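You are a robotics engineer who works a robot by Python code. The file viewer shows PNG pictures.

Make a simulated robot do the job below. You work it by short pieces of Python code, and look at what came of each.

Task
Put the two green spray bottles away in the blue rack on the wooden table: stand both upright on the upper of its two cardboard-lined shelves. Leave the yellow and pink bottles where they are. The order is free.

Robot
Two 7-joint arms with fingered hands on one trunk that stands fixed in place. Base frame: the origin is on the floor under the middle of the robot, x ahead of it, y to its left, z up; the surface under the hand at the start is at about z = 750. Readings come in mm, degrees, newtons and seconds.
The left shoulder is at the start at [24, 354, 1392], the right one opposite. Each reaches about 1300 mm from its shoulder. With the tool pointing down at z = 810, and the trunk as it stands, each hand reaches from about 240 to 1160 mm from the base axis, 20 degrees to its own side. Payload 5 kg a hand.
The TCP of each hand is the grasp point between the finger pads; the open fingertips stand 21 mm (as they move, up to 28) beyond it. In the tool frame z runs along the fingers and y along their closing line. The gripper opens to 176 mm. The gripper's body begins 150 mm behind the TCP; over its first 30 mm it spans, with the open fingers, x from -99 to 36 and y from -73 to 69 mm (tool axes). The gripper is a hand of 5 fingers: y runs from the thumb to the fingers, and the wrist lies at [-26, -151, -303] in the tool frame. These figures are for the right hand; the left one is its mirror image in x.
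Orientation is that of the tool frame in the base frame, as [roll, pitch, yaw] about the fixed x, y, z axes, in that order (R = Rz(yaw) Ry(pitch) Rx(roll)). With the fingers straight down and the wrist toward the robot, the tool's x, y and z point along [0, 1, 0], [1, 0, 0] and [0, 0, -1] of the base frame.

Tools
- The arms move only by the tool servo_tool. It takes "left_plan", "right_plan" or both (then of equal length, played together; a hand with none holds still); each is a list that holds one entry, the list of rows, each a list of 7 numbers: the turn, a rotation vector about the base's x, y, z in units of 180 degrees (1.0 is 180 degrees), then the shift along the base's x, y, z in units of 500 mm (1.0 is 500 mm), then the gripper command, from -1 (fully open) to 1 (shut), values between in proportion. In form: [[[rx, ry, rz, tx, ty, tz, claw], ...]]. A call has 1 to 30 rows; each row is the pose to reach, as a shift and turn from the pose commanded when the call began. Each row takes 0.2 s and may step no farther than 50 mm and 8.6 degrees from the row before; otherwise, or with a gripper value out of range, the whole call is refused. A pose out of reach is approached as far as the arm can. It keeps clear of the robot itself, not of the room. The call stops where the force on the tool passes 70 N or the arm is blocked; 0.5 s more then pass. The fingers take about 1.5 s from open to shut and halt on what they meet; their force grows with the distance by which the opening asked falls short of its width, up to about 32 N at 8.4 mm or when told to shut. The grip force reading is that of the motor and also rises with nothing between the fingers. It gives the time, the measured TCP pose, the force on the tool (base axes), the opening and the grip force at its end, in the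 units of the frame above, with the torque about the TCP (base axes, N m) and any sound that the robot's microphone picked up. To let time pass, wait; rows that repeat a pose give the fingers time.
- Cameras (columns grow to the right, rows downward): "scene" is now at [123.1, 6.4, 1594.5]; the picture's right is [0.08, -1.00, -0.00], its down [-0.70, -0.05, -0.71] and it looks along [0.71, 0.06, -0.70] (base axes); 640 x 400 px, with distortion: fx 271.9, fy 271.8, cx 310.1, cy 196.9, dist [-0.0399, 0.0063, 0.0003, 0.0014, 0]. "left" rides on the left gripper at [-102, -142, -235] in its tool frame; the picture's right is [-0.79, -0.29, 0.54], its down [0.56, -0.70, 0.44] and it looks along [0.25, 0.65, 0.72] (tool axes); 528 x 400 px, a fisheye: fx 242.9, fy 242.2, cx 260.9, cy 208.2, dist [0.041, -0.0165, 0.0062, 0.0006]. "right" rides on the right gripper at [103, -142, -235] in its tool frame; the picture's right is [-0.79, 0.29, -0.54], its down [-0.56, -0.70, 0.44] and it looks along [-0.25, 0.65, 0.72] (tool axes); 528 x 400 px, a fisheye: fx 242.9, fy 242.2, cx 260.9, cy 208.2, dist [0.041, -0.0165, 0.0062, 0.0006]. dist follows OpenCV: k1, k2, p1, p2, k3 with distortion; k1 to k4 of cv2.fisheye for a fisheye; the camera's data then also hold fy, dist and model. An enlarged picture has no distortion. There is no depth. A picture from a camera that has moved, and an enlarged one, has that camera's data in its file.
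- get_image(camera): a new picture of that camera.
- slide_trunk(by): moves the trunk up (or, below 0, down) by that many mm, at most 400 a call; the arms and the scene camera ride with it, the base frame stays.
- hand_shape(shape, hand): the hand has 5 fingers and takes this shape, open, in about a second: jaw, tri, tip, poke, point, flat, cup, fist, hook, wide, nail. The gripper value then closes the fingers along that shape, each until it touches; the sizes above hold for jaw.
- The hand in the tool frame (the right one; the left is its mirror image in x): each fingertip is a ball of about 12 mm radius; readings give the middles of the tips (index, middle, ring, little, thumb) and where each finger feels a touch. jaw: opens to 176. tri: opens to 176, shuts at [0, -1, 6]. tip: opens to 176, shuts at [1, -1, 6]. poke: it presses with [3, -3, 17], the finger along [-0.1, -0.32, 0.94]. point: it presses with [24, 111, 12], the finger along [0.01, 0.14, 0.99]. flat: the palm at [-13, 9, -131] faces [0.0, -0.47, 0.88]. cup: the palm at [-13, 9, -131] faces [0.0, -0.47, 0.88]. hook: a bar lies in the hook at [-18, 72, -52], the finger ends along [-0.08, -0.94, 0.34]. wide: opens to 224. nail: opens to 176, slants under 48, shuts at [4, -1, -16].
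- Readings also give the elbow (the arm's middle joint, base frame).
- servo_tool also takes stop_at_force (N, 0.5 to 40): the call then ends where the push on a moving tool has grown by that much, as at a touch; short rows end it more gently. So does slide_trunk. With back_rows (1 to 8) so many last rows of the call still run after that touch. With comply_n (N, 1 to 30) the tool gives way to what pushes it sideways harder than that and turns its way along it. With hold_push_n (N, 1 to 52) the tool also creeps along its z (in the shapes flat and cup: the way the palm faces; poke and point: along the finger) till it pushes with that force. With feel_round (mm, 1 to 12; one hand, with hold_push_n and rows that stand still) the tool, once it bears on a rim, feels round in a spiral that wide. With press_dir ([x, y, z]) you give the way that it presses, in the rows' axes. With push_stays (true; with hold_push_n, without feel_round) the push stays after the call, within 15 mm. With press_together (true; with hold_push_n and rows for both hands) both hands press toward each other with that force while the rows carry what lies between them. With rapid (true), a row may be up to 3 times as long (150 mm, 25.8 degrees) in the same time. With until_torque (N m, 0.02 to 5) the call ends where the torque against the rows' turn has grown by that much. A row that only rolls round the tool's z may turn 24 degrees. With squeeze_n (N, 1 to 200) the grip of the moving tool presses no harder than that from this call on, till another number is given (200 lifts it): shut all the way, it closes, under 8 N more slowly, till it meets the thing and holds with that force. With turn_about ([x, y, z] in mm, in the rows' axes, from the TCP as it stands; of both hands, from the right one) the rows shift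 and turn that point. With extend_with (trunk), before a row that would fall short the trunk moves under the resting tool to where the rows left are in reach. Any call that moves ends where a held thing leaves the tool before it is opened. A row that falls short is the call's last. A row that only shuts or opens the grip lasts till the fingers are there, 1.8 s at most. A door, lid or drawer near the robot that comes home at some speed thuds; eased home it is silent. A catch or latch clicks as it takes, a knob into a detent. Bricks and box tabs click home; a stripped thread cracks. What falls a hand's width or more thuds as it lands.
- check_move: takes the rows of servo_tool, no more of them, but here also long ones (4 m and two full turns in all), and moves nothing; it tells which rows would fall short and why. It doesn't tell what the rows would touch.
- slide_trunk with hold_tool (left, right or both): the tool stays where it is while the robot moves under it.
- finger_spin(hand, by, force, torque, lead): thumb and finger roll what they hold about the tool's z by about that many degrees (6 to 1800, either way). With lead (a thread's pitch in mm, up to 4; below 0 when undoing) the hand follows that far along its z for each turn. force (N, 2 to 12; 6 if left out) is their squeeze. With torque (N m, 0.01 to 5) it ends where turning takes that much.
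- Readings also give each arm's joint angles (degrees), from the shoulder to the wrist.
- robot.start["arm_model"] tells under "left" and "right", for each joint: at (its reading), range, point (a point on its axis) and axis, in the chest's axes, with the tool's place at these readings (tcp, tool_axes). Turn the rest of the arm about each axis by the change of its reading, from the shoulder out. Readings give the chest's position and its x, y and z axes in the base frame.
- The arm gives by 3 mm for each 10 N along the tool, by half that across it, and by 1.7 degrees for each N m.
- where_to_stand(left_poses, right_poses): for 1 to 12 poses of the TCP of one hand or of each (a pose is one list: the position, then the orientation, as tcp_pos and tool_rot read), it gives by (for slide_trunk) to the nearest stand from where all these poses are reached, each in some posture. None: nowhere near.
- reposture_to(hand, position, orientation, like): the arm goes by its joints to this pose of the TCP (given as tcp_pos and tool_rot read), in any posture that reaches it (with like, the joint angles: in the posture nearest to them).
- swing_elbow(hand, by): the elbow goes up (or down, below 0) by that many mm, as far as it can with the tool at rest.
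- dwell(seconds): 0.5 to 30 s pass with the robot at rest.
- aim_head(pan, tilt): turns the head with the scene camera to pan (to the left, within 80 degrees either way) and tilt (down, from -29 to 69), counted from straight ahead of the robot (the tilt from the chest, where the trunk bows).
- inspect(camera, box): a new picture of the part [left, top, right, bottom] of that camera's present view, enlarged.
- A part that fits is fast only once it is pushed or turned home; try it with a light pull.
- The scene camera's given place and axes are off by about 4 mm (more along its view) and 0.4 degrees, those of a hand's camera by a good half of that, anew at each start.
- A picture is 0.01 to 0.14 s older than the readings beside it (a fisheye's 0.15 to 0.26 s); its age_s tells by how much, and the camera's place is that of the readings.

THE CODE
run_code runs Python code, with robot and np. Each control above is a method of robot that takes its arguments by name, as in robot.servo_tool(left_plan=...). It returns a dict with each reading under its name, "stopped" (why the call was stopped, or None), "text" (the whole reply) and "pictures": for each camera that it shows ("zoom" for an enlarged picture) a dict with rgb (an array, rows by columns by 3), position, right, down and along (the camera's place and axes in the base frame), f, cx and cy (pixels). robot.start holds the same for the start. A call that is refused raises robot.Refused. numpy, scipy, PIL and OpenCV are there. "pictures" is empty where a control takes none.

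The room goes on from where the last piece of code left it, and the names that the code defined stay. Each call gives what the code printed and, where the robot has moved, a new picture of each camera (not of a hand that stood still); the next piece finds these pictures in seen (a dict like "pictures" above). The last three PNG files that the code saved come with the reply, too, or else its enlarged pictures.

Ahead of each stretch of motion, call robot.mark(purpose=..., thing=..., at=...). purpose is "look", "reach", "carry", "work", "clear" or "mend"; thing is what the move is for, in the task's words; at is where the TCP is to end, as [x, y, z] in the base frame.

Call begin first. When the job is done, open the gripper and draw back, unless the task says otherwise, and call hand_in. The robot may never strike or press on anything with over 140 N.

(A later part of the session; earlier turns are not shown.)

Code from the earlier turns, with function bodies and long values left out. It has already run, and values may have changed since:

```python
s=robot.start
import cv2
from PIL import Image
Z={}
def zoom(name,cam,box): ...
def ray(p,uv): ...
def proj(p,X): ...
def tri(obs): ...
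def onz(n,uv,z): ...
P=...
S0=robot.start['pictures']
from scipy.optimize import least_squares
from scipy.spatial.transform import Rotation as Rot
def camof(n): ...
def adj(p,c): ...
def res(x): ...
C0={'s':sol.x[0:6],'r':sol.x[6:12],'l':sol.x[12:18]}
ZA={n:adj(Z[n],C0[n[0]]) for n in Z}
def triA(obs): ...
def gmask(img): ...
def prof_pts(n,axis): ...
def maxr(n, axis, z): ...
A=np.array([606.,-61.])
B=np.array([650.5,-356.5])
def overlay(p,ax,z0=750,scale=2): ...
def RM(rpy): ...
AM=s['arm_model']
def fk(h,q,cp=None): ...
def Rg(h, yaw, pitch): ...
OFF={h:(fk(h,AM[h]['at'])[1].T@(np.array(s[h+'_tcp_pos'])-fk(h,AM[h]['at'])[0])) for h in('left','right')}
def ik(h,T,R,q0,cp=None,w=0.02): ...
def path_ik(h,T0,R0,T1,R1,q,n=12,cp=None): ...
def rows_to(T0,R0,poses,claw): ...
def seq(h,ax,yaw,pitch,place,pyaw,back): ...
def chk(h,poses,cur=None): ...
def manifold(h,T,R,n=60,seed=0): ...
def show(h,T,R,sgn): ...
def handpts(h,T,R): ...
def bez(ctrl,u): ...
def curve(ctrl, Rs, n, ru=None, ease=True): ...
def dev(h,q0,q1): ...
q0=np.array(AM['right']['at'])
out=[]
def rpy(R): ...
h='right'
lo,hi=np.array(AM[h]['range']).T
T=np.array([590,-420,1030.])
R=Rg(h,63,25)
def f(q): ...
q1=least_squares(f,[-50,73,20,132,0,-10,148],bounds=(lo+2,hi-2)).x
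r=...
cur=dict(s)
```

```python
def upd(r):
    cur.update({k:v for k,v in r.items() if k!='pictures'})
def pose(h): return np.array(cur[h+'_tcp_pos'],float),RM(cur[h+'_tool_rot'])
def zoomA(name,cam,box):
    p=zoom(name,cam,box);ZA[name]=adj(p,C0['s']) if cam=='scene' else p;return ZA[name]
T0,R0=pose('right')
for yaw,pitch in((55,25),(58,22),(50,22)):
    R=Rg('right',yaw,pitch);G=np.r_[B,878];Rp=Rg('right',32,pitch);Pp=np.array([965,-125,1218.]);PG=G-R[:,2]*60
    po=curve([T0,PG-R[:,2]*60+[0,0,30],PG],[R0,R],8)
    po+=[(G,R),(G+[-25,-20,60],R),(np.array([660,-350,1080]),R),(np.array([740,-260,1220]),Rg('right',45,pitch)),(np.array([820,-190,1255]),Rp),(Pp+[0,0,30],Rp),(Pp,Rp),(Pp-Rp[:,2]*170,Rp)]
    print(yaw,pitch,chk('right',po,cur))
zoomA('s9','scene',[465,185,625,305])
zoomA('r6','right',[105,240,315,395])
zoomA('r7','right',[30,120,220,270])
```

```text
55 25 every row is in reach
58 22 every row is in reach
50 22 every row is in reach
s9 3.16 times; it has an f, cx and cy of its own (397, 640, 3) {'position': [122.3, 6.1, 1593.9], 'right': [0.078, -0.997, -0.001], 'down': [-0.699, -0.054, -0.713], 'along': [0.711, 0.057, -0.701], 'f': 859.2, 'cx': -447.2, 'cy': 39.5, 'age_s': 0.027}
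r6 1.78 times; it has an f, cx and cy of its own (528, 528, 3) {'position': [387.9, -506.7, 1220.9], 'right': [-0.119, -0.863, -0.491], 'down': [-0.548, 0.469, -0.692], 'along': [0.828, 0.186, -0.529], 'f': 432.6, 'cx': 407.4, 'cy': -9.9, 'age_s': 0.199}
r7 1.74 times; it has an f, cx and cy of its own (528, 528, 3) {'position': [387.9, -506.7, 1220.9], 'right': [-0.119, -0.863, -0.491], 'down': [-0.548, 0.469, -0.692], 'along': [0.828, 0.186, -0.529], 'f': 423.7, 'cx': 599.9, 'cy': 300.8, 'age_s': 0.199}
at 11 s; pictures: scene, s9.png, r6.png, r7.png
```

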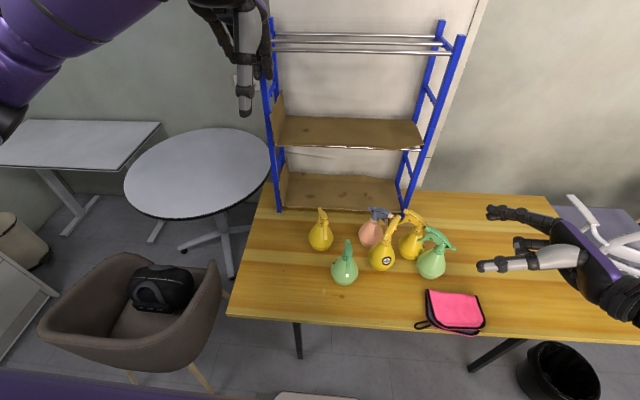

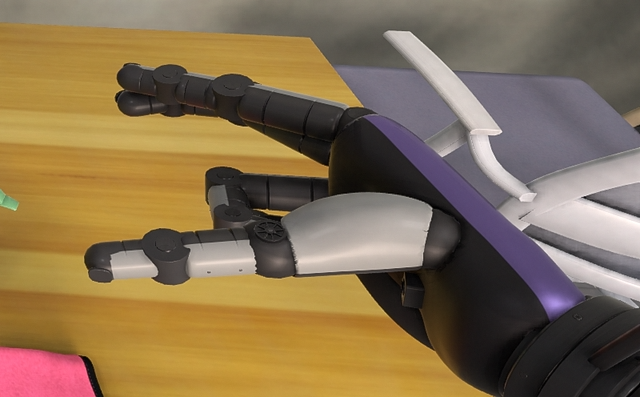

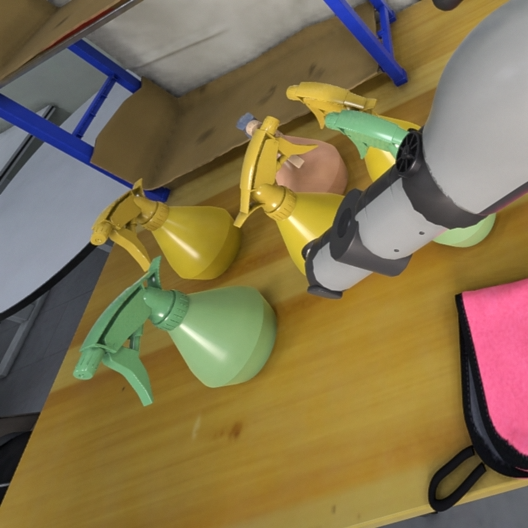

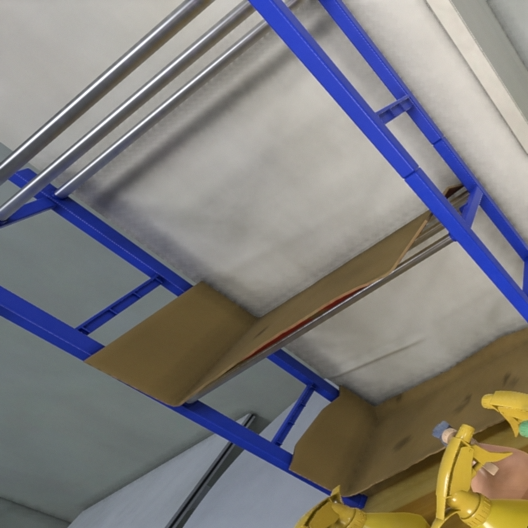

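```python
for k,uv in(('A tail',(158,258)),('A nozzle',(82,374)),('A trig',(148,404)),('B nozzle',(327,120)),('knot',(236,430))):
    X,_=triA(P[k]);print(k,X,'proj',np.round(proj(ZA['r6'],X)[0],1),'seen',uv,triA(P[k]+[('r6',uv)]))
print('crease',triA([('s7',(318,310)),('r7',(390,272))]))
print('FR',triA([('s7',(494,271)),('r7',(430,210))]))
print('bar end',triA([('s7',(467,305)),('r7',(452,237))]))
# front edge of the cardboard: intersect scene rays with the surface swept by the hand camera's rays
edge7=np.array([(186,402),(215,376),(245,358),(270,340),(300,322),(330,304),(360,287),(390,272)],float)
for n,uv in[('s8',(260,324)),('s8',(380,323)),('s8',(500,326)),('s8',(630,330)),('s7',(20,286)),('s7',(120,290)),('s7',(220,295))]:
    best=None
    for t in np.linspace(0,len(edge7)-1,200):
        q=[np.interp(t,range(len(edge7)),edge7[:,i]) for i in(0,1)];X,e=triA([(n,uv),('r7',q)])
        if best is None or e[0]<best[1][0]: best=(X,e)
    print(n,uv,best)
T0,R0=pose('right')
for nm,uv,xx in(('ring PIP',(222,182),-40),('ring DIP',(232,215),-40),('ix PIP',(232,84),25),('ix MCP',(350,118),28),('thumb MCP',(268,230),27),('thenar',(330,200),25)):
    o,d=ray(ZA['s9'],uv);o=R0.T@(o-T0);d=R0.T@d;print(nm,np.round(o+d*(xx-o[0])/d[0]))
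Image.fromarray(overlay(ZA['r6'],A)).save('o1.png')
```

```text
A tail [645.3 -61.1 910. ] proj [160.7 256. ] seen (158, 258) (array([644.4, -60.8, 911.4]), [0.6, 1.0, 0.8, 1.5])
A nozzle [542.8 -60.9 941.6] proj [ 86.7 372.7] seen (82, 374) (array([542.3, -60.6, 943.8]), [1.4, 0.6, 1.3, 1.2])
A trig [534.3 -60.9 870.2] proj [152.  402.5] seen (148, 404) (array([533.8, -60.7, 872.5]), [0.7, 0.9, 1.1, 1.2])
B nozzle [ 684.6 -301.7  937.2] proj [334.5 119.6] seen (327, 120) (array([ 681.1, -299.6,  944. ]), [2.1, 2.4, 1.7])
knot [533.  -54.9 750.2] proj [239.2 427.3] seen (236, 430) (array([532.2, -54.7, 752.6]), [0.2, 1.2, 1.1, 1.7])
crease (array([ 871.4, -201.3, 1094.7]), [1.2, 1.2])
FR (array([ 878.1, -289.6, 1124.4]), [6.3, 6.3])
bar end (array([ 892.7, -285.4, 1086.3]), [0.0, 0.0])
s8 (260, 324) (array([ 862.6,  134.4, 1098.7]), [0.2, 0.2])
s8 (380, 323) (array([ 861.4,   59.6, 1104.1]), [0.1, 0.1])
s8 (500, 326) (array([ 861. ,  -13.9, 1106. ]), [0.1, 0.1])
s8 (630, 330) (array([ 866.7,  -93.3, 1103.3]), [0.1, 0.1])
s7 (20, 286) (array([ 865. ,  -40.9, 1104.6]), [0.0, 0.0])
s7 (120, 290) (array([ 867.7,  -94.2, 1103. ]), [0.1, 0.1])
s7 (220, 295) (array([ 871.4, -147.9, 1100.1]), [0.0, 0.0])
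ring PIP [-40.  33. -60.]
ring DIP [-40.  -3. -68.]
ix PIP [ 25.  82. -64.]
ix MCP [  28.   45. -134.]
thumb MCP [ 27. -78. -89.]
thenar [  25.  -40. -122.]
at 11 s; pictures: o1.png
```

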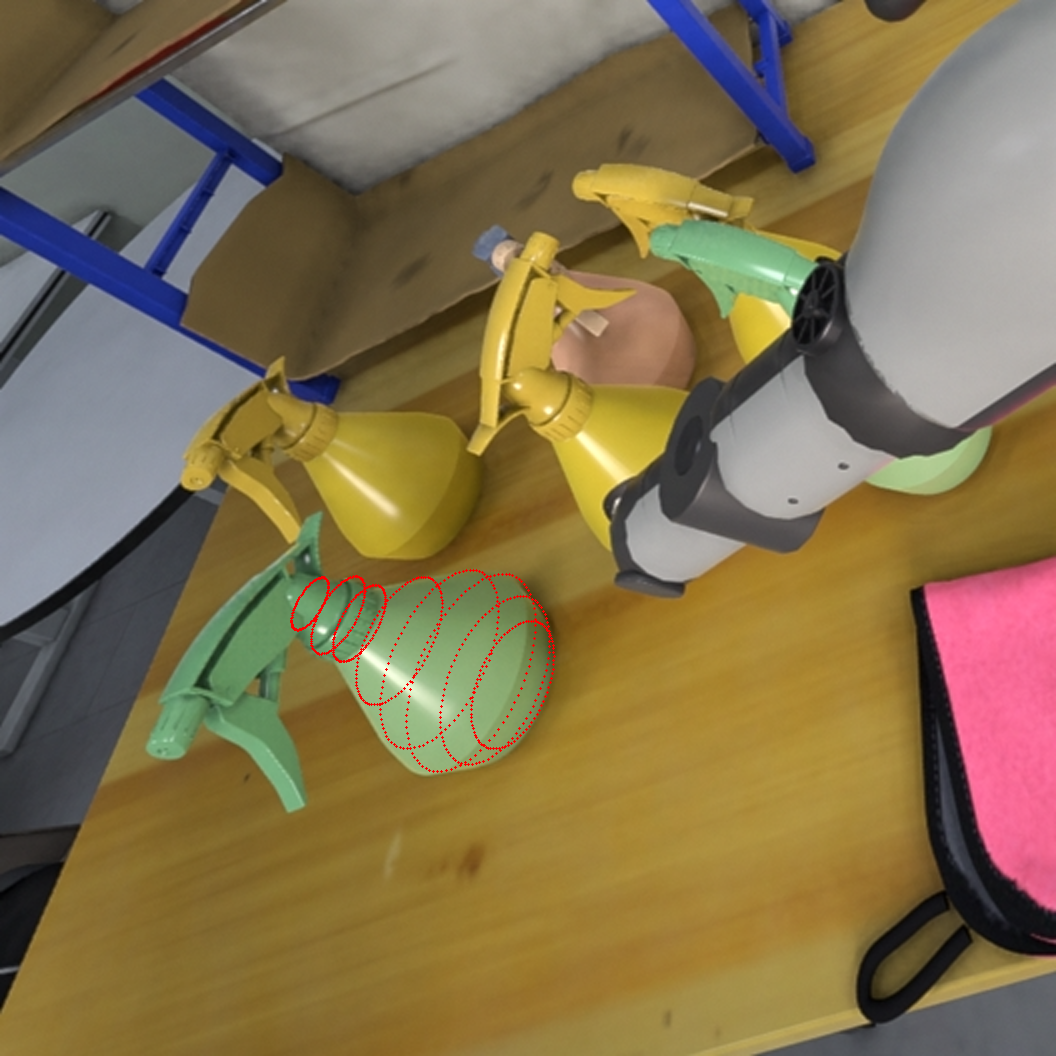

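```python
CMD={}
def cl(w): return float(np.clip(1-2*w/176,-1,1))
def base(h): return CMD.get(h) or pose(h)
def mkrows(h,poses,claws):
    T0,R0=base(h)
    if np.isscalar(claws): claws=[claws]*len(poses)
    return [[*map(float,Rot.from_matrix(R@R0.T).as_rotvec()/np.pi),*map(float,(np.array(T)-T0)/500),float(c)] for (T,R),c in zip(poses,claws)]
def brief(r,h):
    print({k:r[k] for k in r if k.startswith(h) or k in('stopped','time_s') or not(k.startswith(('left','right')) or k in('text','pictures','chest axes','trunk travel left (down, up)','head pan, tilt'))})
def go(h,poses,claws,**kw):
    r=robot.servo_tool(**{h+'_plan':[mkrows(h,poses,claws)]},**kw);upd(r)
    CMD[h]=None if r['stopped'] else (np.array(poses[-1][0],float),poses[-1][1])
    brief(r,h);return r
CMD['right']=(np.array([590,-420,1030.]),Rg('right',63,25))
RB=Rg('right',56,22);fw=np.array([np.cos(np.radians(56)),np.sin(np.radians(56)),0]);GB=np.r_[B,879]-2*fw
T0,R0=base('right')
po=curve([T0,GB-RB[:,2]*110+[0,0,25],GB-RB[:,2]*70,GB],[R0,RB,RB],11)
print(np.round([p[0] for p in po]))
print(chk('right',po,cur))
robot.mark(purpose='reach',thing='right green spray bottle',at=GB.tolist())
r=go('right',po,np.interp(range(11),[0,8],[cl(168),cl(80)]))
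zoomA('s10','scene',[390,195,520,300])
zoomA('r8','right',[170,150,370,350])
```

```text
[[ 590. -422. 1022.]
 [ 591. -425. 1007.]
 [ 593. -427.  986.]
 [ 597. -427.  966.]
 [ 602. -423.  946.]
 [ 609. -415.  928.]
 [ 618. -404.  912.]
 [ 627. -391.  899.]
 [ 637. -376.  889.]
 [ 645. -365.  882.]
 [ 649. -358.  879.]]
every row is in reach
{'stopped': None, 'time_s': 14.5, 'right_tcp_pos': [650.1, -357.1, 876.6], 'right_tool_rot': [-179.3, -67.7, 55.1], 'right_contact_force': [-0.3, 0.3, 0.1], 'right_torque': [0.02, 0.05, 0.01], 'right_width': 80.9, 'right_finger_force': 0.0, 'right_shape': 'tri', 'right_fingertips': [[15.1, 52.0, 6.9], [-16.1, 52.9, 6.6], [-43.2, -11.9, -97.1], [-64.4, -13.9, -108.0], [0.0, -53.5, 5.4]], 'right_joint angles': [-18.3, 49.0, -14.3, 118.8, -17.3, -16.5, 134.3], 'right_elbow': [-52.1, -723.7, 1066.2], "right joints allow a turn about the tool's z of": [180.0, -360.0], 'chest position': [23.7, 0.3, 1392.7]}
s10 3.68 times; it has an f, cx and cy of its own (397, 640, 3) {'position': [122.4, 6.4, 1595.0], 'right': [0.078, -0.997, -0.001], 'down': [-0.699, -0.054, -0.713], 'along': [0.711, 0.056, -0.701], 'f': 1001.8, 'cx': -223.6, 'cy': 7.3, 'age_s': 0.039}
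r8 2.22 times; it has an f, cx and cy of its own (528, 528, 3) {'position': [431.4, -424.9, 1061.4], 'right': [-0.214, -0.821, -0.529], 'down': [-0.471, 0.561, -0.681], 'along': [0.856, 0.104, -0.507], 'f': 539.9, 'cx': 236.7, 'cy': 144.4, 'age_s': 0.178}
at 14 s; pictures: scene, right, s10.png, r8.png
```

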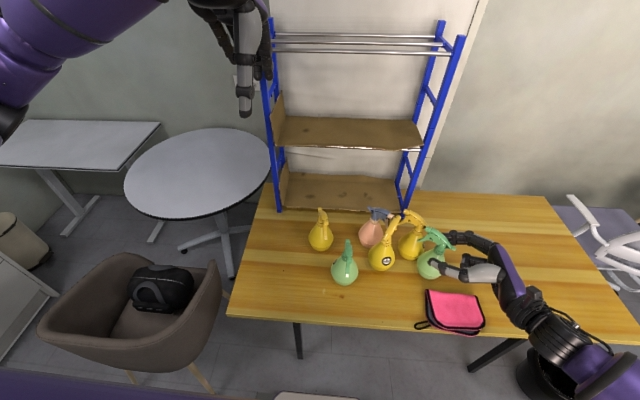

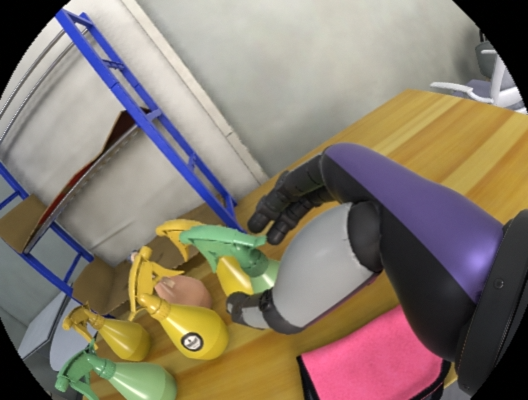

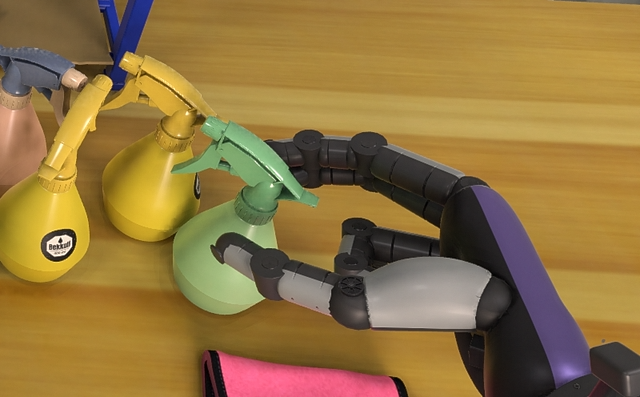

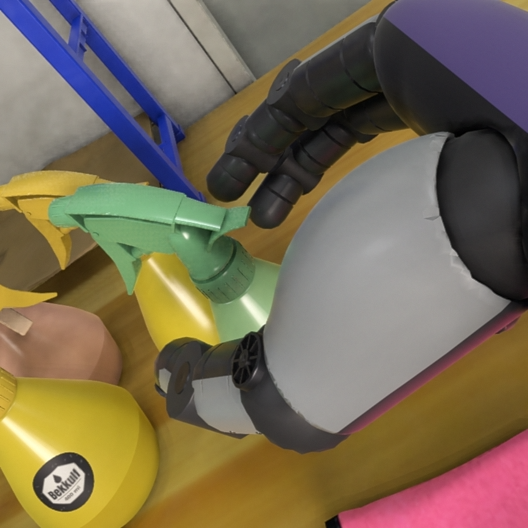

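```python
T,R=pose('right')
def tool(X,h='right'):
    T,R=pose(h);return np.round(R.T@(np.array(X)-T),1)
for k,o in {'collar mid':[('s10',(256,206)),('r8',(224,274))],'tail':[('s10',(317,201)),('r8',(249,214))],'thumb tip':[('s10',(230,248)),('r8',(181,362))],'th MCP':[('s10',(350,287)),('r8',(249,360))],'trig':[('s10',(172,170)),('r8',(130,294))]}.items():
    X,e=triA(o);print(k,X,e,tool(X))
im=overlay(ZA['r8'],B)
for t in cur['right_fingertips']:
    q=(proj(ZA['r8'],T+R@t)[0]+.5)*2;cv2.circle(im,tuple(q.astype(int)),6,(0,255,255),2)
Image.fromarray(im).save('o1.png')
im=overlay(ZA['s10'],B)
for t in cur['right_fingertips']:
    q=(proj(ZA['s10'],T+R@t)[0]+.5)*2;cv2.circle(im,tuple(q.astype(int)),6,(0,255,255),2)
Image.fromarray(im).save('o2.png')
```

```text
collar mid [ 644.8 -352.8  877.1] [2.7, 2.7] [ 0.7 -6.8  0.4]
tail [ 629.6 -386.4  911.5] [1.9, 1.9] [ 18.7  -0.6 -46.3]
thumb tip [ 602.6 -321.4  879.9] [0.4, 0.4] [  3.9 -59.4   1.4]
th MCP [ 538.2 -375.4  934.8] [0.5, 0.5] [ 23.9 -82.5 -94.2]
trig [ 680.  -290.4  873.6] [3.0, 3.0] [ 24.5 -12.8  67.7]
at 14 s; pictures: o1.png, o2.png
```

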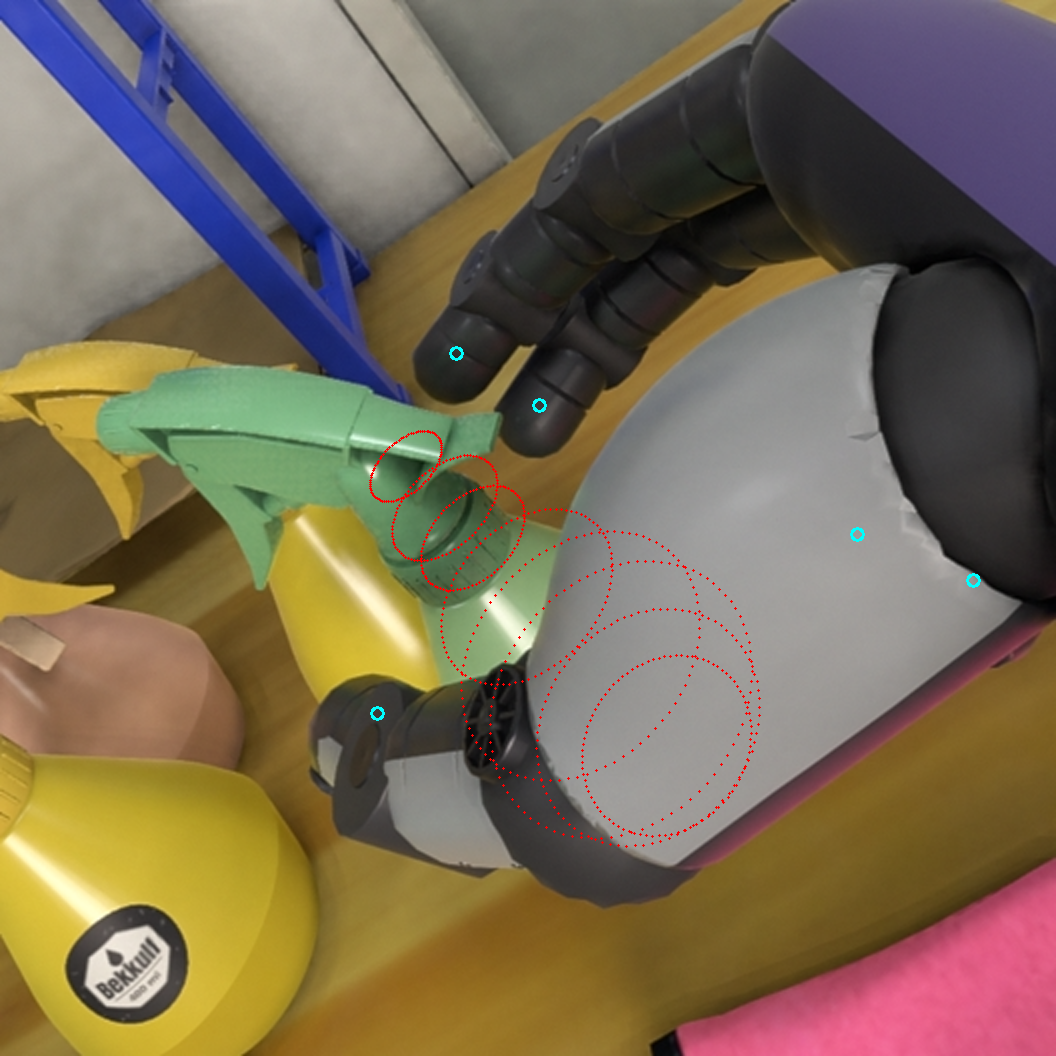

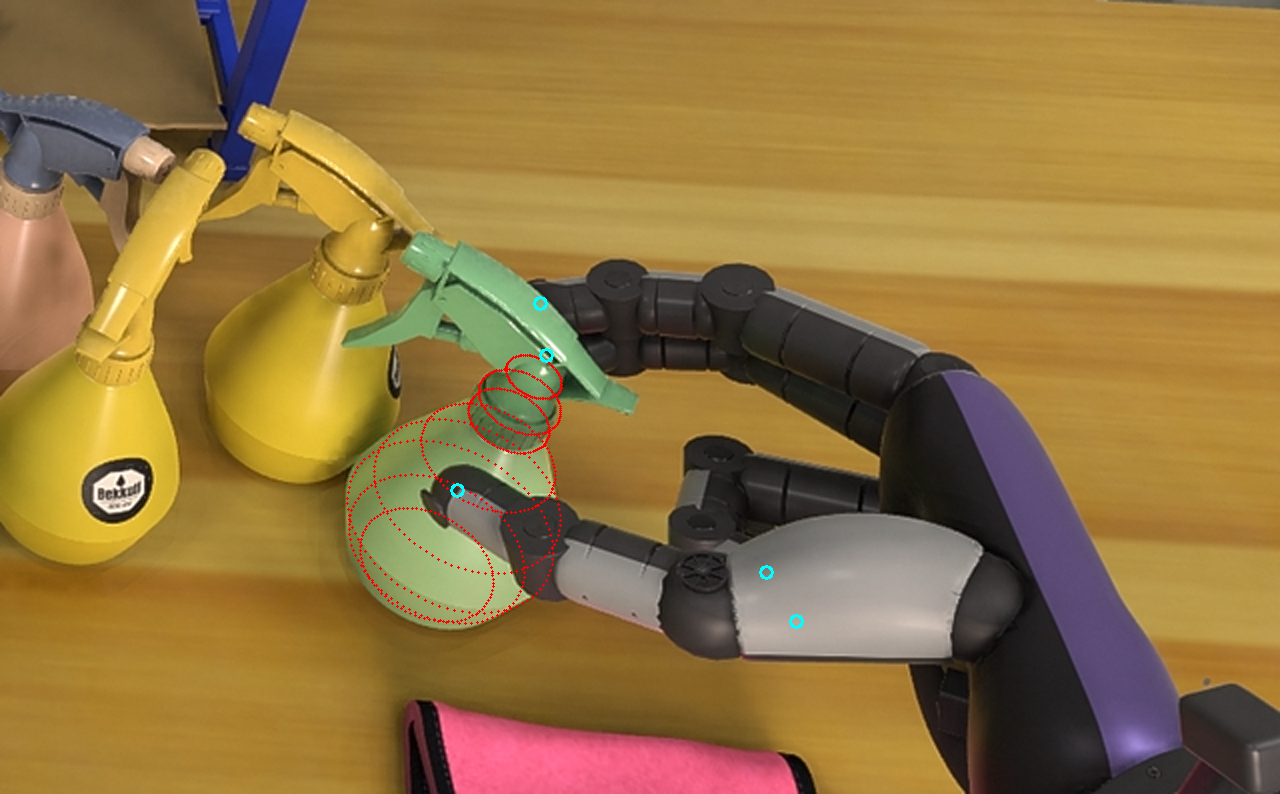

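```python
r=go('right',[CMD['right']]*2,1.0,squeeze_n=20)
print(r['text'])
zoomA('s11','scene',[390,195,520,300])
zoomA('r9','right',[170,150,370,350])
```

```text
{'stopped': None, 'time_s': 17.2, 'right_tcp_pos': [650.0, -357.2, 877.0], 'right_tool_rot': [-179.6, -67.8, 55.5], 'right_contact_force': [-0.3, 0.8, 0.5], 'right_mean force': [0.04, 0.06, 0.19], 'right_torque': [-0.03, -0.06, -0.02], 'right_width': 27.1, 'right_finger_force': 19.5, 'right_shape': 'tri', 'right_fingertips': [[15.9, 21.2, 7.1], [-14.5, 24.9, 6.3], [-42.5, -12.7, -102.4], [-63.1, -12.7, -112.6], [-0.1, -30.1, 5.2]], 'right_touch': [[10.4, 12.5, 7.4], [-19.6, 16.4, 8.8], None, None, [-0.5, -18.5, 4.7]], 'right_joint angles': [-18.4, 49.0, -14.2, 118.8, -17.3, -16.4, 134.3], 'right_elbow': [-52.1, -723.7, 1066.2], "right joints allow a turn about the tool's z of": [180.0, -360.0], 'chest position': [23.8, 0.2, 1392.7]}
time_s: 17.2
left_tcp_pos: [742.0, 188.2, 1340.3]
left_tool_rot: [-179.9, -0.2, 90.0]
left_contact_force: [-0.6, -0.1, 0.2]
left_mean force: [0.06, -0.04, 0.11]
left_torque: [-0.01, 0.0, 0.02]
left_width: 175.5
left_finger_force: 0.0
left_shape: jaw
left_fingertips: [[-10.7, 99.7, 5.4], [18.6, 100.6, 7.1], [48.3, 101.3, -0.4], [74.9, 98.7, -32.1], [-0.7, -100.7, 3.5]]
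left_joint angles: [92.5, 33.2, -59.6, 109.1, 63.6, -106.6, 63.8]
left_elbow: [459.9, 601.2, 1423.1]
right_tcp_pos: [650.0, -357.2, 877.0]
right_tool_rot: [-179.6, -67.8, 55.5]
right_contact_force: [-0.3, 0.8, 0.5]
right_mean force: [0.04, 0.06, 0.19]
right_torque: [-0.03, -0.06, -0.02]
right_width: 27.1
right_finger_force: 19.5
right_shape: tri
right_fingertips: [[15.9, 21.2, 7.1], [-14.5, 24.9, 6.3], [-42.5, -12.7, -102.4], [-63.1, -12.7, -112.6], [-0.1, -30.1, 5.2]]
right_touch: [[10.4, 12.5, 7.4], [-19.6, 16.4, 8.8], -, -, [-0.5, -18.5, 4.7]]
right_joint angles: [-18.4, 49.0, -14.2, 118.8, -17.3, -16.4, 134.3]
right_elbow: [-52.1, -723.7, 1066.2]
right joints allow a turn about the tool's z of: [180.0, -360.0]
trunk travel left (down, up): [-550.0, 251.0]
chest position: [23.8, 0.2, 1392.7]
chest axes: [[0.9995, -0.0001, -0.0314], [0.0001, 1.0, 0.0], [0.0314, 0.0, 0.9995]]
head pan, tilt: [4.5, 43.7]
s11 3.68 times; it has an f, cx and cy of its own (397, 640, 3) {'position': [122.5, 6.4, 1595.0], 'right': [0.078, -0.997, -0.001], 'down': [-0.699, -0.054, -0.713], 'along': [0.711, 0.056, -0.701], 'f': 1001.8, 'cx': -223.6, 'cy': 7.3, 'age_s': 0.036}
r9 2.22 times; it has an f, cx and cy of its own (528, 528, 3) {'position': [431.1, -425.4, 1061.6], 'right': [-0.212, -0.821, -0.53], 'down': [-0.471, 0.561, -0.681], 'along': [0.856, 0.105, -0.506], 'f': 539.9, 'cx': 236.7, 'cy': 144.4, 'age_s': 0.208}
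at 17 s; pictures: scene, right, s11.png, r9.png
```

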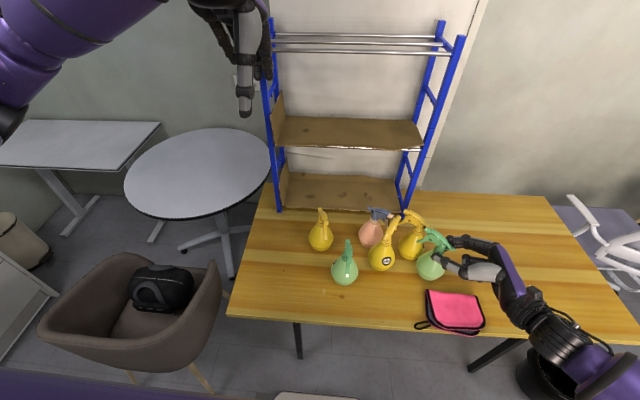

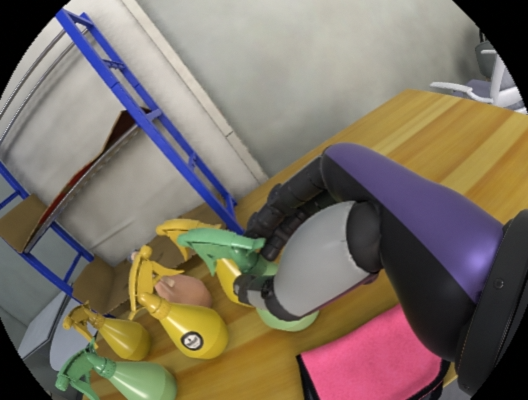

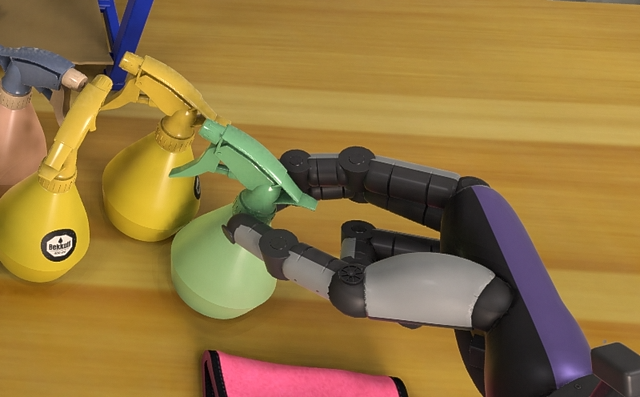

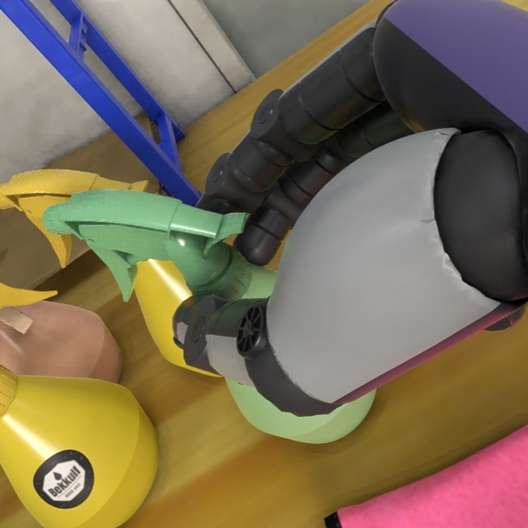

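```python
PB=np.array([965,-120,1222.]);RPB=Rg('right',30,22)
robot.mark(purpose='carry',thing='right green spray bottle',at=PB.tolist())
po=[(GB+np.array(d),RB) for d in([-1,-1,5],[-5,-4,16],[-12,-9,34],[-18,-13,56],[-21,-15,75])]
r=go('right',po,1.0)
zoomA('s12','scene',[400,185,530,290])
zoomA('r10','right',[170,150,370,350])
```

```text
{'stopped': None, 'time_s': 18.8, 'right_tcp_pos': [629.2, -372.8, 953.3], 'right_tool_rot': [-179.6, -67.7, 55.5], 'right_contact_force': [0.3, -0.3, -0.8], 'right_torque': [0.01, -0.03, 0.03], 'right_width': 24.5, 'right_finger_force': 19.8, 'right_shape': 'tri', 'right_fingertips': [[15.7, 20.5, 6.9], [-15.8, 23.3, 6.1], [-43.5, -7.9, -114.1], [-64.2, -9.4, -122.3], [-0.3, -29.4, 5.1]], 'right_touch': [[11.4, 12.3, 7.3], [-18.1, 14.5, 8.7], None, None, [-0.9, -18.5, 4.9]], 'right_joint angles': [-24.2, 56.5, -7.6, 127.8, -12.8, -20.9, 136.6], 'right_elbow': [-61.5, -768.4, 1124.7], "right joints allow a turn about the tool's z of": [180.0, -360.0], 'chest position': [24.0, 0.1, 1393.0]}
s12 3.68 times; it has an f, cx and cy of its own (397, 640, 3) {'position': [122.7, 6.2, 1595.2], 'right': [0.078, -0.997, -0.001], 'down': [-0.699, -0.054, -0.713], 'along': [0.711, 0.057, -0.701], 'f': 1001.0, 'cx': -261.0, 'cy': 45.1, 'age_s': 0.017}
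r10 2.22 times; it has an f, cx and cy of its own (528, 528, 3) {'position': [412.2, -439.4, 1137.7], 'right': [-0.213, -0.822, -0.528], 'down': [-0.472, 0.56, -0.681], 'along': [0.856, 0.104, -0.507], 'f': 539.9, 'cx': 236.7, 'cy': 144.4, 'age_s': 0.19}
at 19 s; pictures: scene, right, s12.png, r10.png
```

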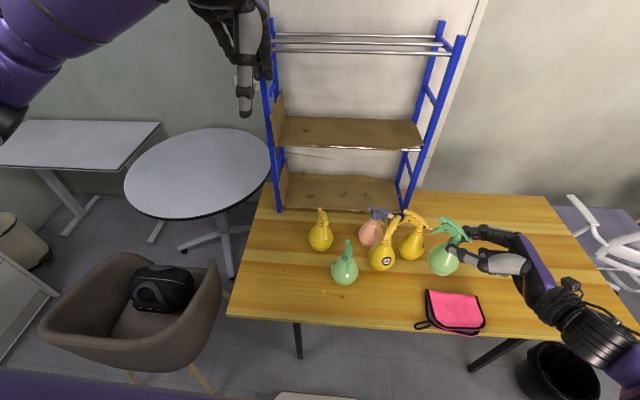

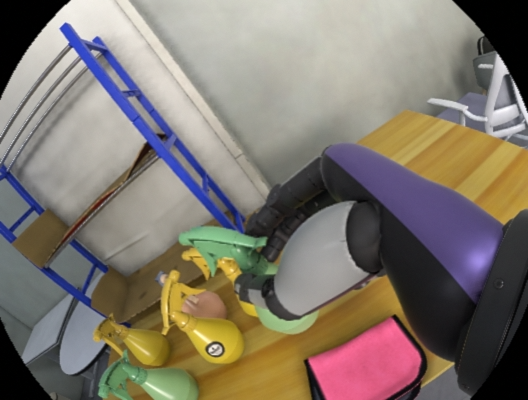

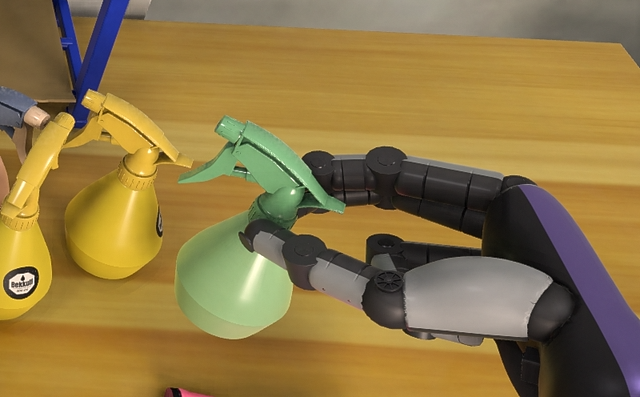

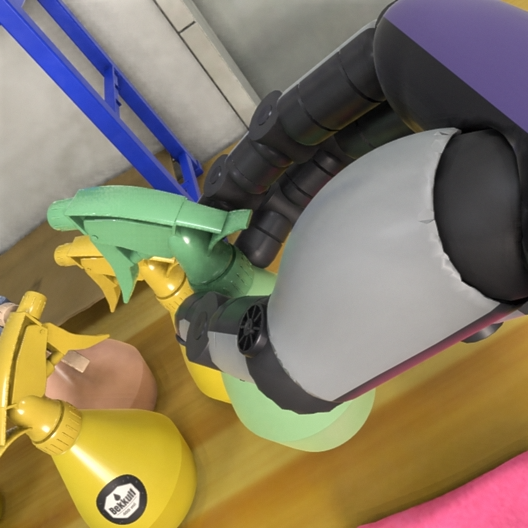

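```python
T0,R0=base('right');PRE=np.array([795,-185,1262.])
po=curve([T0,[625,-378,1130],[660,-290,1262],PRE],[R0,R0,RPB],15,ru=[0,.15,1])
print(np.round([p[0] for p in po]))
c=chk('right',po+[(PB+[0,0,30],RPB),(PB,RPB),(PB+[-170,-70,40],RPB)],cur);print(c)
if c.startswith('every'):
    r=go('right',po+[po[-1]],1.0)
    zoomA('s13','scene',[330,70,460,190])
    zoomA('r11','right',[130,130,370,370])
```

```text
[[ 628. -373.  968.]
 [ 628. -373.  993.]
 [ 629. -370. 1027.]
 [ 632. -364. 1060.]
 [ 636. -356. 1093.]
 [ 643. -345. 1125.]
 [ 652. -332. 1154.]
 [ 664. -315. 1182.]
 [ 678. -297. 1206.]
 [ 696. -276. 1226.]
 [ 717. -254. 1242.]
 [ 740. -232. 1253.]
 [ 765. -210. 1260.]
 [ 784. -193. 1262.]
 [ 795. -185. 1262.]]
right hand would fall short: row 7, 8, 9, 10, 11, 12 (row 7: joint 4 at its end (1 is at the shoulder); short by 20.0 mm and 1.0 degrees; another posture of the arm reaches the last pose)
at 19 s; pictures: scene
```

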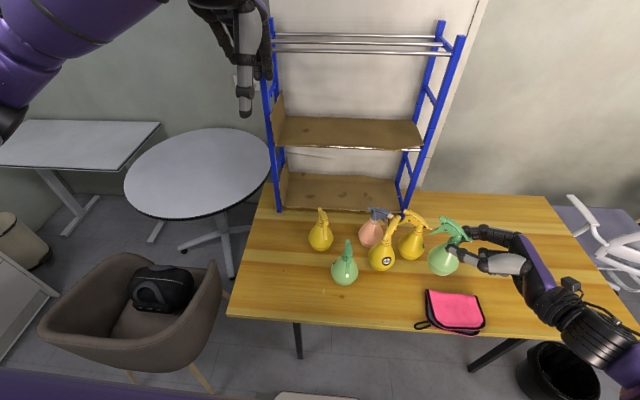

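```python
PRE=np.array([805,-185,1262.])
po=curve([T0,[625,-385,1140],[780,-310,1170],PRE],[R0,Rg('right',54,22),RPB],14,ru=[0,.35,1])
print(np.round([p[0] for p in po]))
c=chk('right',po+[(PB+[0,0,30],RPB),(PB,RPB),(PB+[-160,-60,40],RPB)],cur);print(c)
if c.startswith('every'):
    r=go('right',po,1.0)
    zoomA('s13','scene',[330,70,460,190])
    zoomA('r11','right',[130,130,370,370])
```

```text
[[ 628. -374.  968.]
 [ 630. -374.  994.]
 [ 637. -373. 1029.]
 [ 648. -368. 1062.]
 [ 664. -359. 1092.]
 [ 684. -347. 1119.]
 [ 705. -331. 1142.]
 [ 727. -313. 1163.]
 [ 747. -292. 1183.]
 [ 766. -269. 1201.]
 [ 783. -244. 1220.]
 [ 796. -217. 1239.]
 [ 802. -196. 1254.]
 [ 805. -185. 1262.]]
every row is in reach
{'stopped': None, 'time_s': 22.1, 'right_tcp_pos': [805.2, -184.4, 1262.7], 'right_tool_rot': [-179.7, -67.8, 29.5], 'right_contact_force': [0.7, 0.3, -0.7], 'right_torque': [-0.03, 0.02, 0.04], 'right_width': 24.6, 'right_finger_force': 20.1, 'right_shape': 'tri', 'right_fingertips': [[16.5, 19.1, 7.0], [-16.8, 23.0, 5.4], [-43.5, -7.9, -114.1], [-64.2, -9.4, -122.3], [0.6, -29.5, 5.0]], 'right_touch': [[12.7, 11.9, 5.4], [-17.9, 13.2, 8.5], None, None, [0.2, -17.9, 5.5]], 'right_joint angles': [39.0, 19.9, -37.3, 131.5, -14.0, -98.2, 119.3], 'right_elbow': [342.2, -503.8, 1034.3], "right joints allow a turn about the tool's z of": [40.0, -360.0], 'chest position': [24.5, 0.1, 1392.1]}
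s13 3.24 times; it has an f, cx and cy of its own (397, 640, 3) {'position': [122.9, 6.5, 1594.4], 'right': [0.078, -0.997, -0.001], 'down': [-0.699, -0.054, -0.713], 'along': [0.711, 0.057, -0.701], 'f': 880.7, 'cx': 40.8, 'cy': 419.1, 'age_s': 0.037}
r11 1.72 times; it has an f, cx and cy of its own (528, 528, 3) {'position': [580.6, -148.8, 1447.2], 'right': [-0.552, -0.645, -0.529], 'down': [-0.174, 0.709, -0.683], 'along': [0.816, -0.284, -0.504], 'f': 418.7, 'cx': 292.5, 'cy': 159.1, 'age_s': 0.209}
at 22 s; pictures: scene, right, s13.png, r11.png
```

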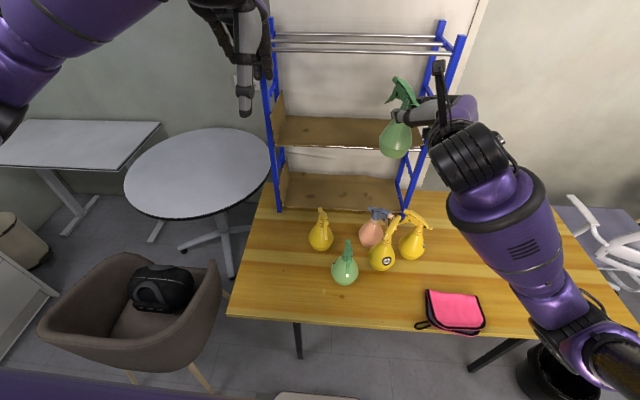

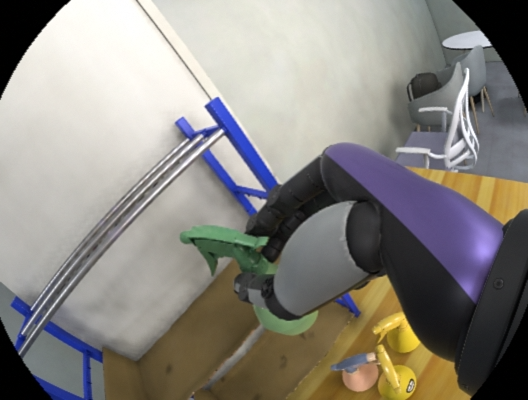

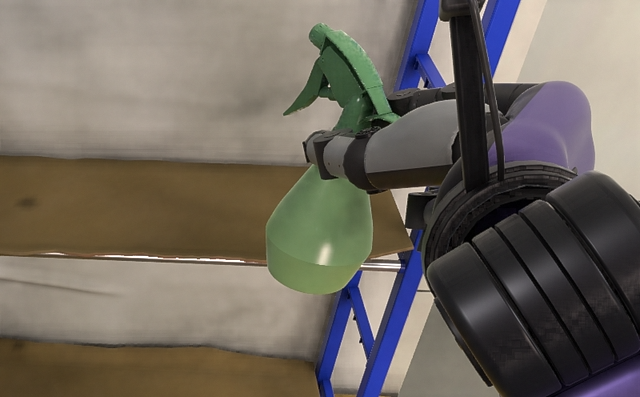

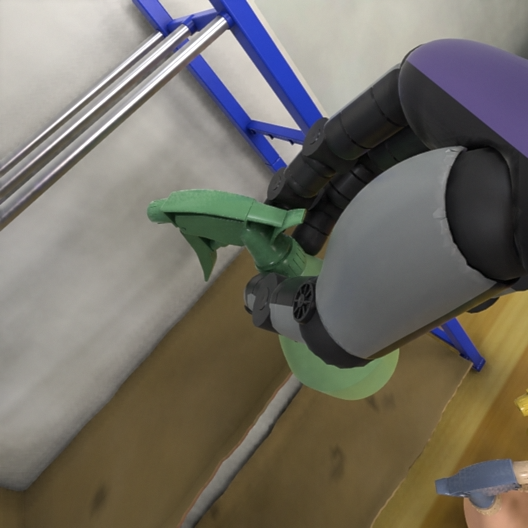

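```python
pl=robot.get_image(camera='left')['pictures']['left']
T,R=pose('right');uv=proj(pl,[T+[0,0,70],T-[0,0,130]]);print(uv)
c=uv.mean(0)
zoomA('l5','left',[int(c[0]-50),int(c[1]-50),min(528,int(c[0]+50)),int(c[1]+50)]);ZA['l5']=adj(Z['l5'],C0['l'])
zoomA('s14','scene',[365,72,435,165])
zoomA('r12','right',[175,215,325,345])
```

```text
[[461.30123152  76.57024945]
 [457.08306143 158.48435314]]
l5 1.11 times; it has an f, cx and cy of its own (528, 528, 3) {'position': [598.7, 86.2, 1576.0], 'right': [-0.287, -0.791, -0.541], 'down': [-0.703, 0.557, -0.442], 'along': [0.65, 0.254, -0.716], 'f': 270.7, 'cx': -52.7, 'cy': 580.3, 'age_s': 0.243}
s14 4.18 times; it has an f, cx and cy of its own (397, 640, 3) {'position': [122.9, 6.5, 1594.4], 'right': [0.078, -0.997, -0.001], 'down': [-0.699, -0.054, -0.713], 'along': [0.711, 0.057, -0.701], 'f': 1136.9, 'cx': -59.7, 'cy': 530.5, 'age_s': 0.037}
r12 3.07 times; it has an f, cx and cy of its own (528, 528, 3) {'position': [580.6, -148.8, 1447.2], 'right': [-0.552, -0.645, -0.529], 'down': [-0.174, 0.709, -0.683], 'along': [0.816, -0.284, -0.504], 'f': 746.0, 'cx': 304.8, 'cy': 9.7, 'age_s': 0.209}
at 22 s; pictures: l5.png, s14.png, r12.png
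```

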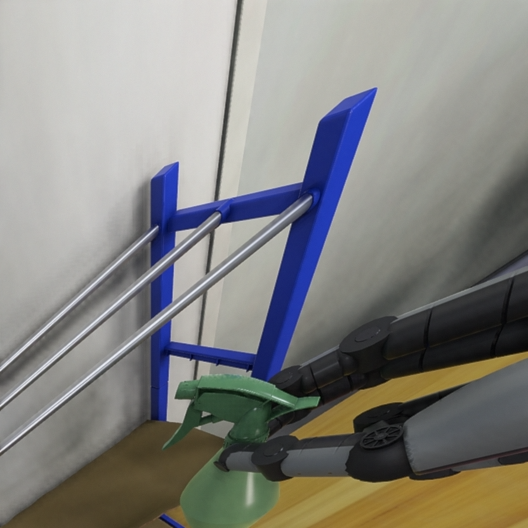

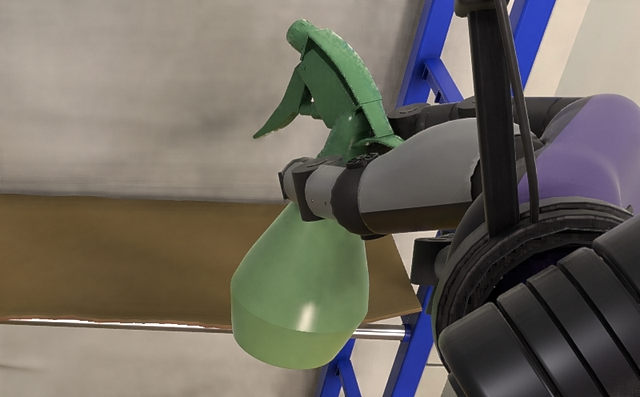

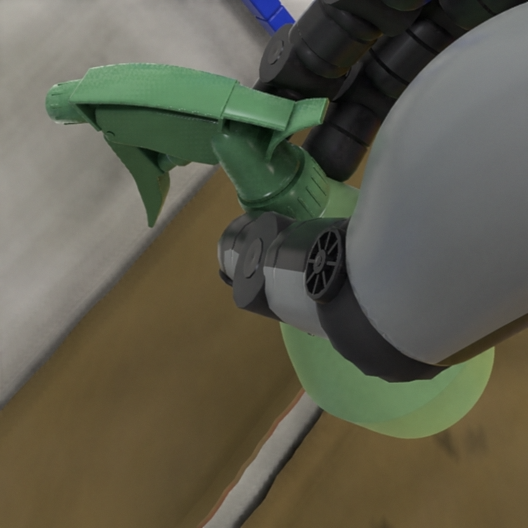

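```python
BP={'tail':[-39,0,161],'nozzle':[63.5,0,193],'trig':[72,0,121]}
prof=[(0,32.5),(15,39.3),(33,45),(38,45),(60,39),(90,27),(118,16.5),(134,16.5)]
def body(x):
    R=Rot.from_rotvec(np.radians([x[3],x[4],0])).as_matrix()@Rot.from_euler('z',x[5],degrees=True).as_matrix()
    return R,np.array(x[:3])
def silh(p,x,nr=7):
    R,t=body(x);a=np.linspace(0,2*np.pi,72,endpoint=False)
    X=np.vstack([np.c_[r*np.cos(a),r*np.sin(a),0*a+h] for h,r in prof[:nr]])@R.T+t
    return cv2.convexHull(proj(p,X).astype(np.float32))
def fitb(x0,pts,sil):
    def f(x):
        R,t=body(x);r=[]
        for n,k,uv in pts:
            X=R@BP[k]+t;p=ZA[n];r+=list((proj(p,X)[0]-uv)*((X-p['position'])@p['along'])/p['f'])
        for n,l in sil.items():
            p=ZA[n];H=silh(p,x);sc=((t-p['position'])@p['along'])/p['f']
            r+=[cv2.pointPolygonTest(H,(float(u),float(v)),True)*sc for u,v in l]
        return np.array(r)
    o=least_squares(f,x0,diff_step=None,x_scale=1,jac=lambda x:np.array([(f(x+e*.2)-f(x-e*.2))/.4 for e in np.eye(6)]).T,loss='soft_l1')
    return o.x,np.round(o.fun,1)
def drawb(n,x):
    p=ZA[n];im=cv2.resize(p['rgb'],None,fx=2,fy=2,interpolation=cv2.INTER_CUBIC)
    cv2.polylines(im,[np.round((silh(p,x)+.5)*2).astype(np.int32)],True,(255,0,0),1);R,t=body(x)
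    for k in BP: cv2.circle(im,tuple(((proj(p,R@BP[k]+t)[0]+.5)*2).astype(int)),4,(255,0,0),1)
    return im
# the right camera's offset, in its own axes, from the start fit
def adjhand(p,h):
    p0=S0[h];c=C0[h[0]];M0=np.c_[p0['right'],p0['down'],p0['along']];M=np.c_[p['right'],p['down'],p['along']]
    return adj(p,np.r_[M@M0.T@c[:3],M@M0.T@c[3:]])
ZA['r12']=adjhand(Z['r12'],'right')
xb,e=fitb([805,-184,1137,0,0,32],[('s14','trig',(254,137)),('s14','nozzle',(295,31)),('r12','trig',(151,226)),('r12','nozzle',(52,102)),('r12','tail',(327,110)),('l5','trig',(164,449)),('l5','tail',(319,401))],
 {'s14':[(232,282),(232,325),(260,358),(303,369),(340,351),(368,305),(368,265),(260,238)],'r12':[(282,335),(300,381),(350,421),(412,438),(470,407),(494,355)],'l5':[(181,500),(200,470),(279,490)]})
print(np.round(xb,1),e)
Rb,tb=body(xb);print('axis',Rb[:,2],'base in tool',tool(tb),'T',T)
Image.fromarray(drawb('s14',xb)).save('o1.png');Image.fromarray(drawb('r12',xb)).save('o2.png')
```

```text
[ 797.  -170.8 1139.5    2.4    1.1   35.3] [-0.6 -3.9 -3.4 -5.1  1.5 -2.9  0.4  0.3  0.9 -1.7 -3.2 -0.2  0.4  1.   1.5 -0.9  1.  -1.1 -2.5 -1.3 -1.4  2.3 -4.9 -5.3 -0.4 -1.8  3.6  4.2  0.4 -1.1  0.3]
axis [ 0.01958784 -0.04195835  0.99892733] base in tool [-114.2  -15.6   46.2] T [ 805.2 -184.4 1262.7]
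at 22 s; pictures: o1.png, o2.png
```

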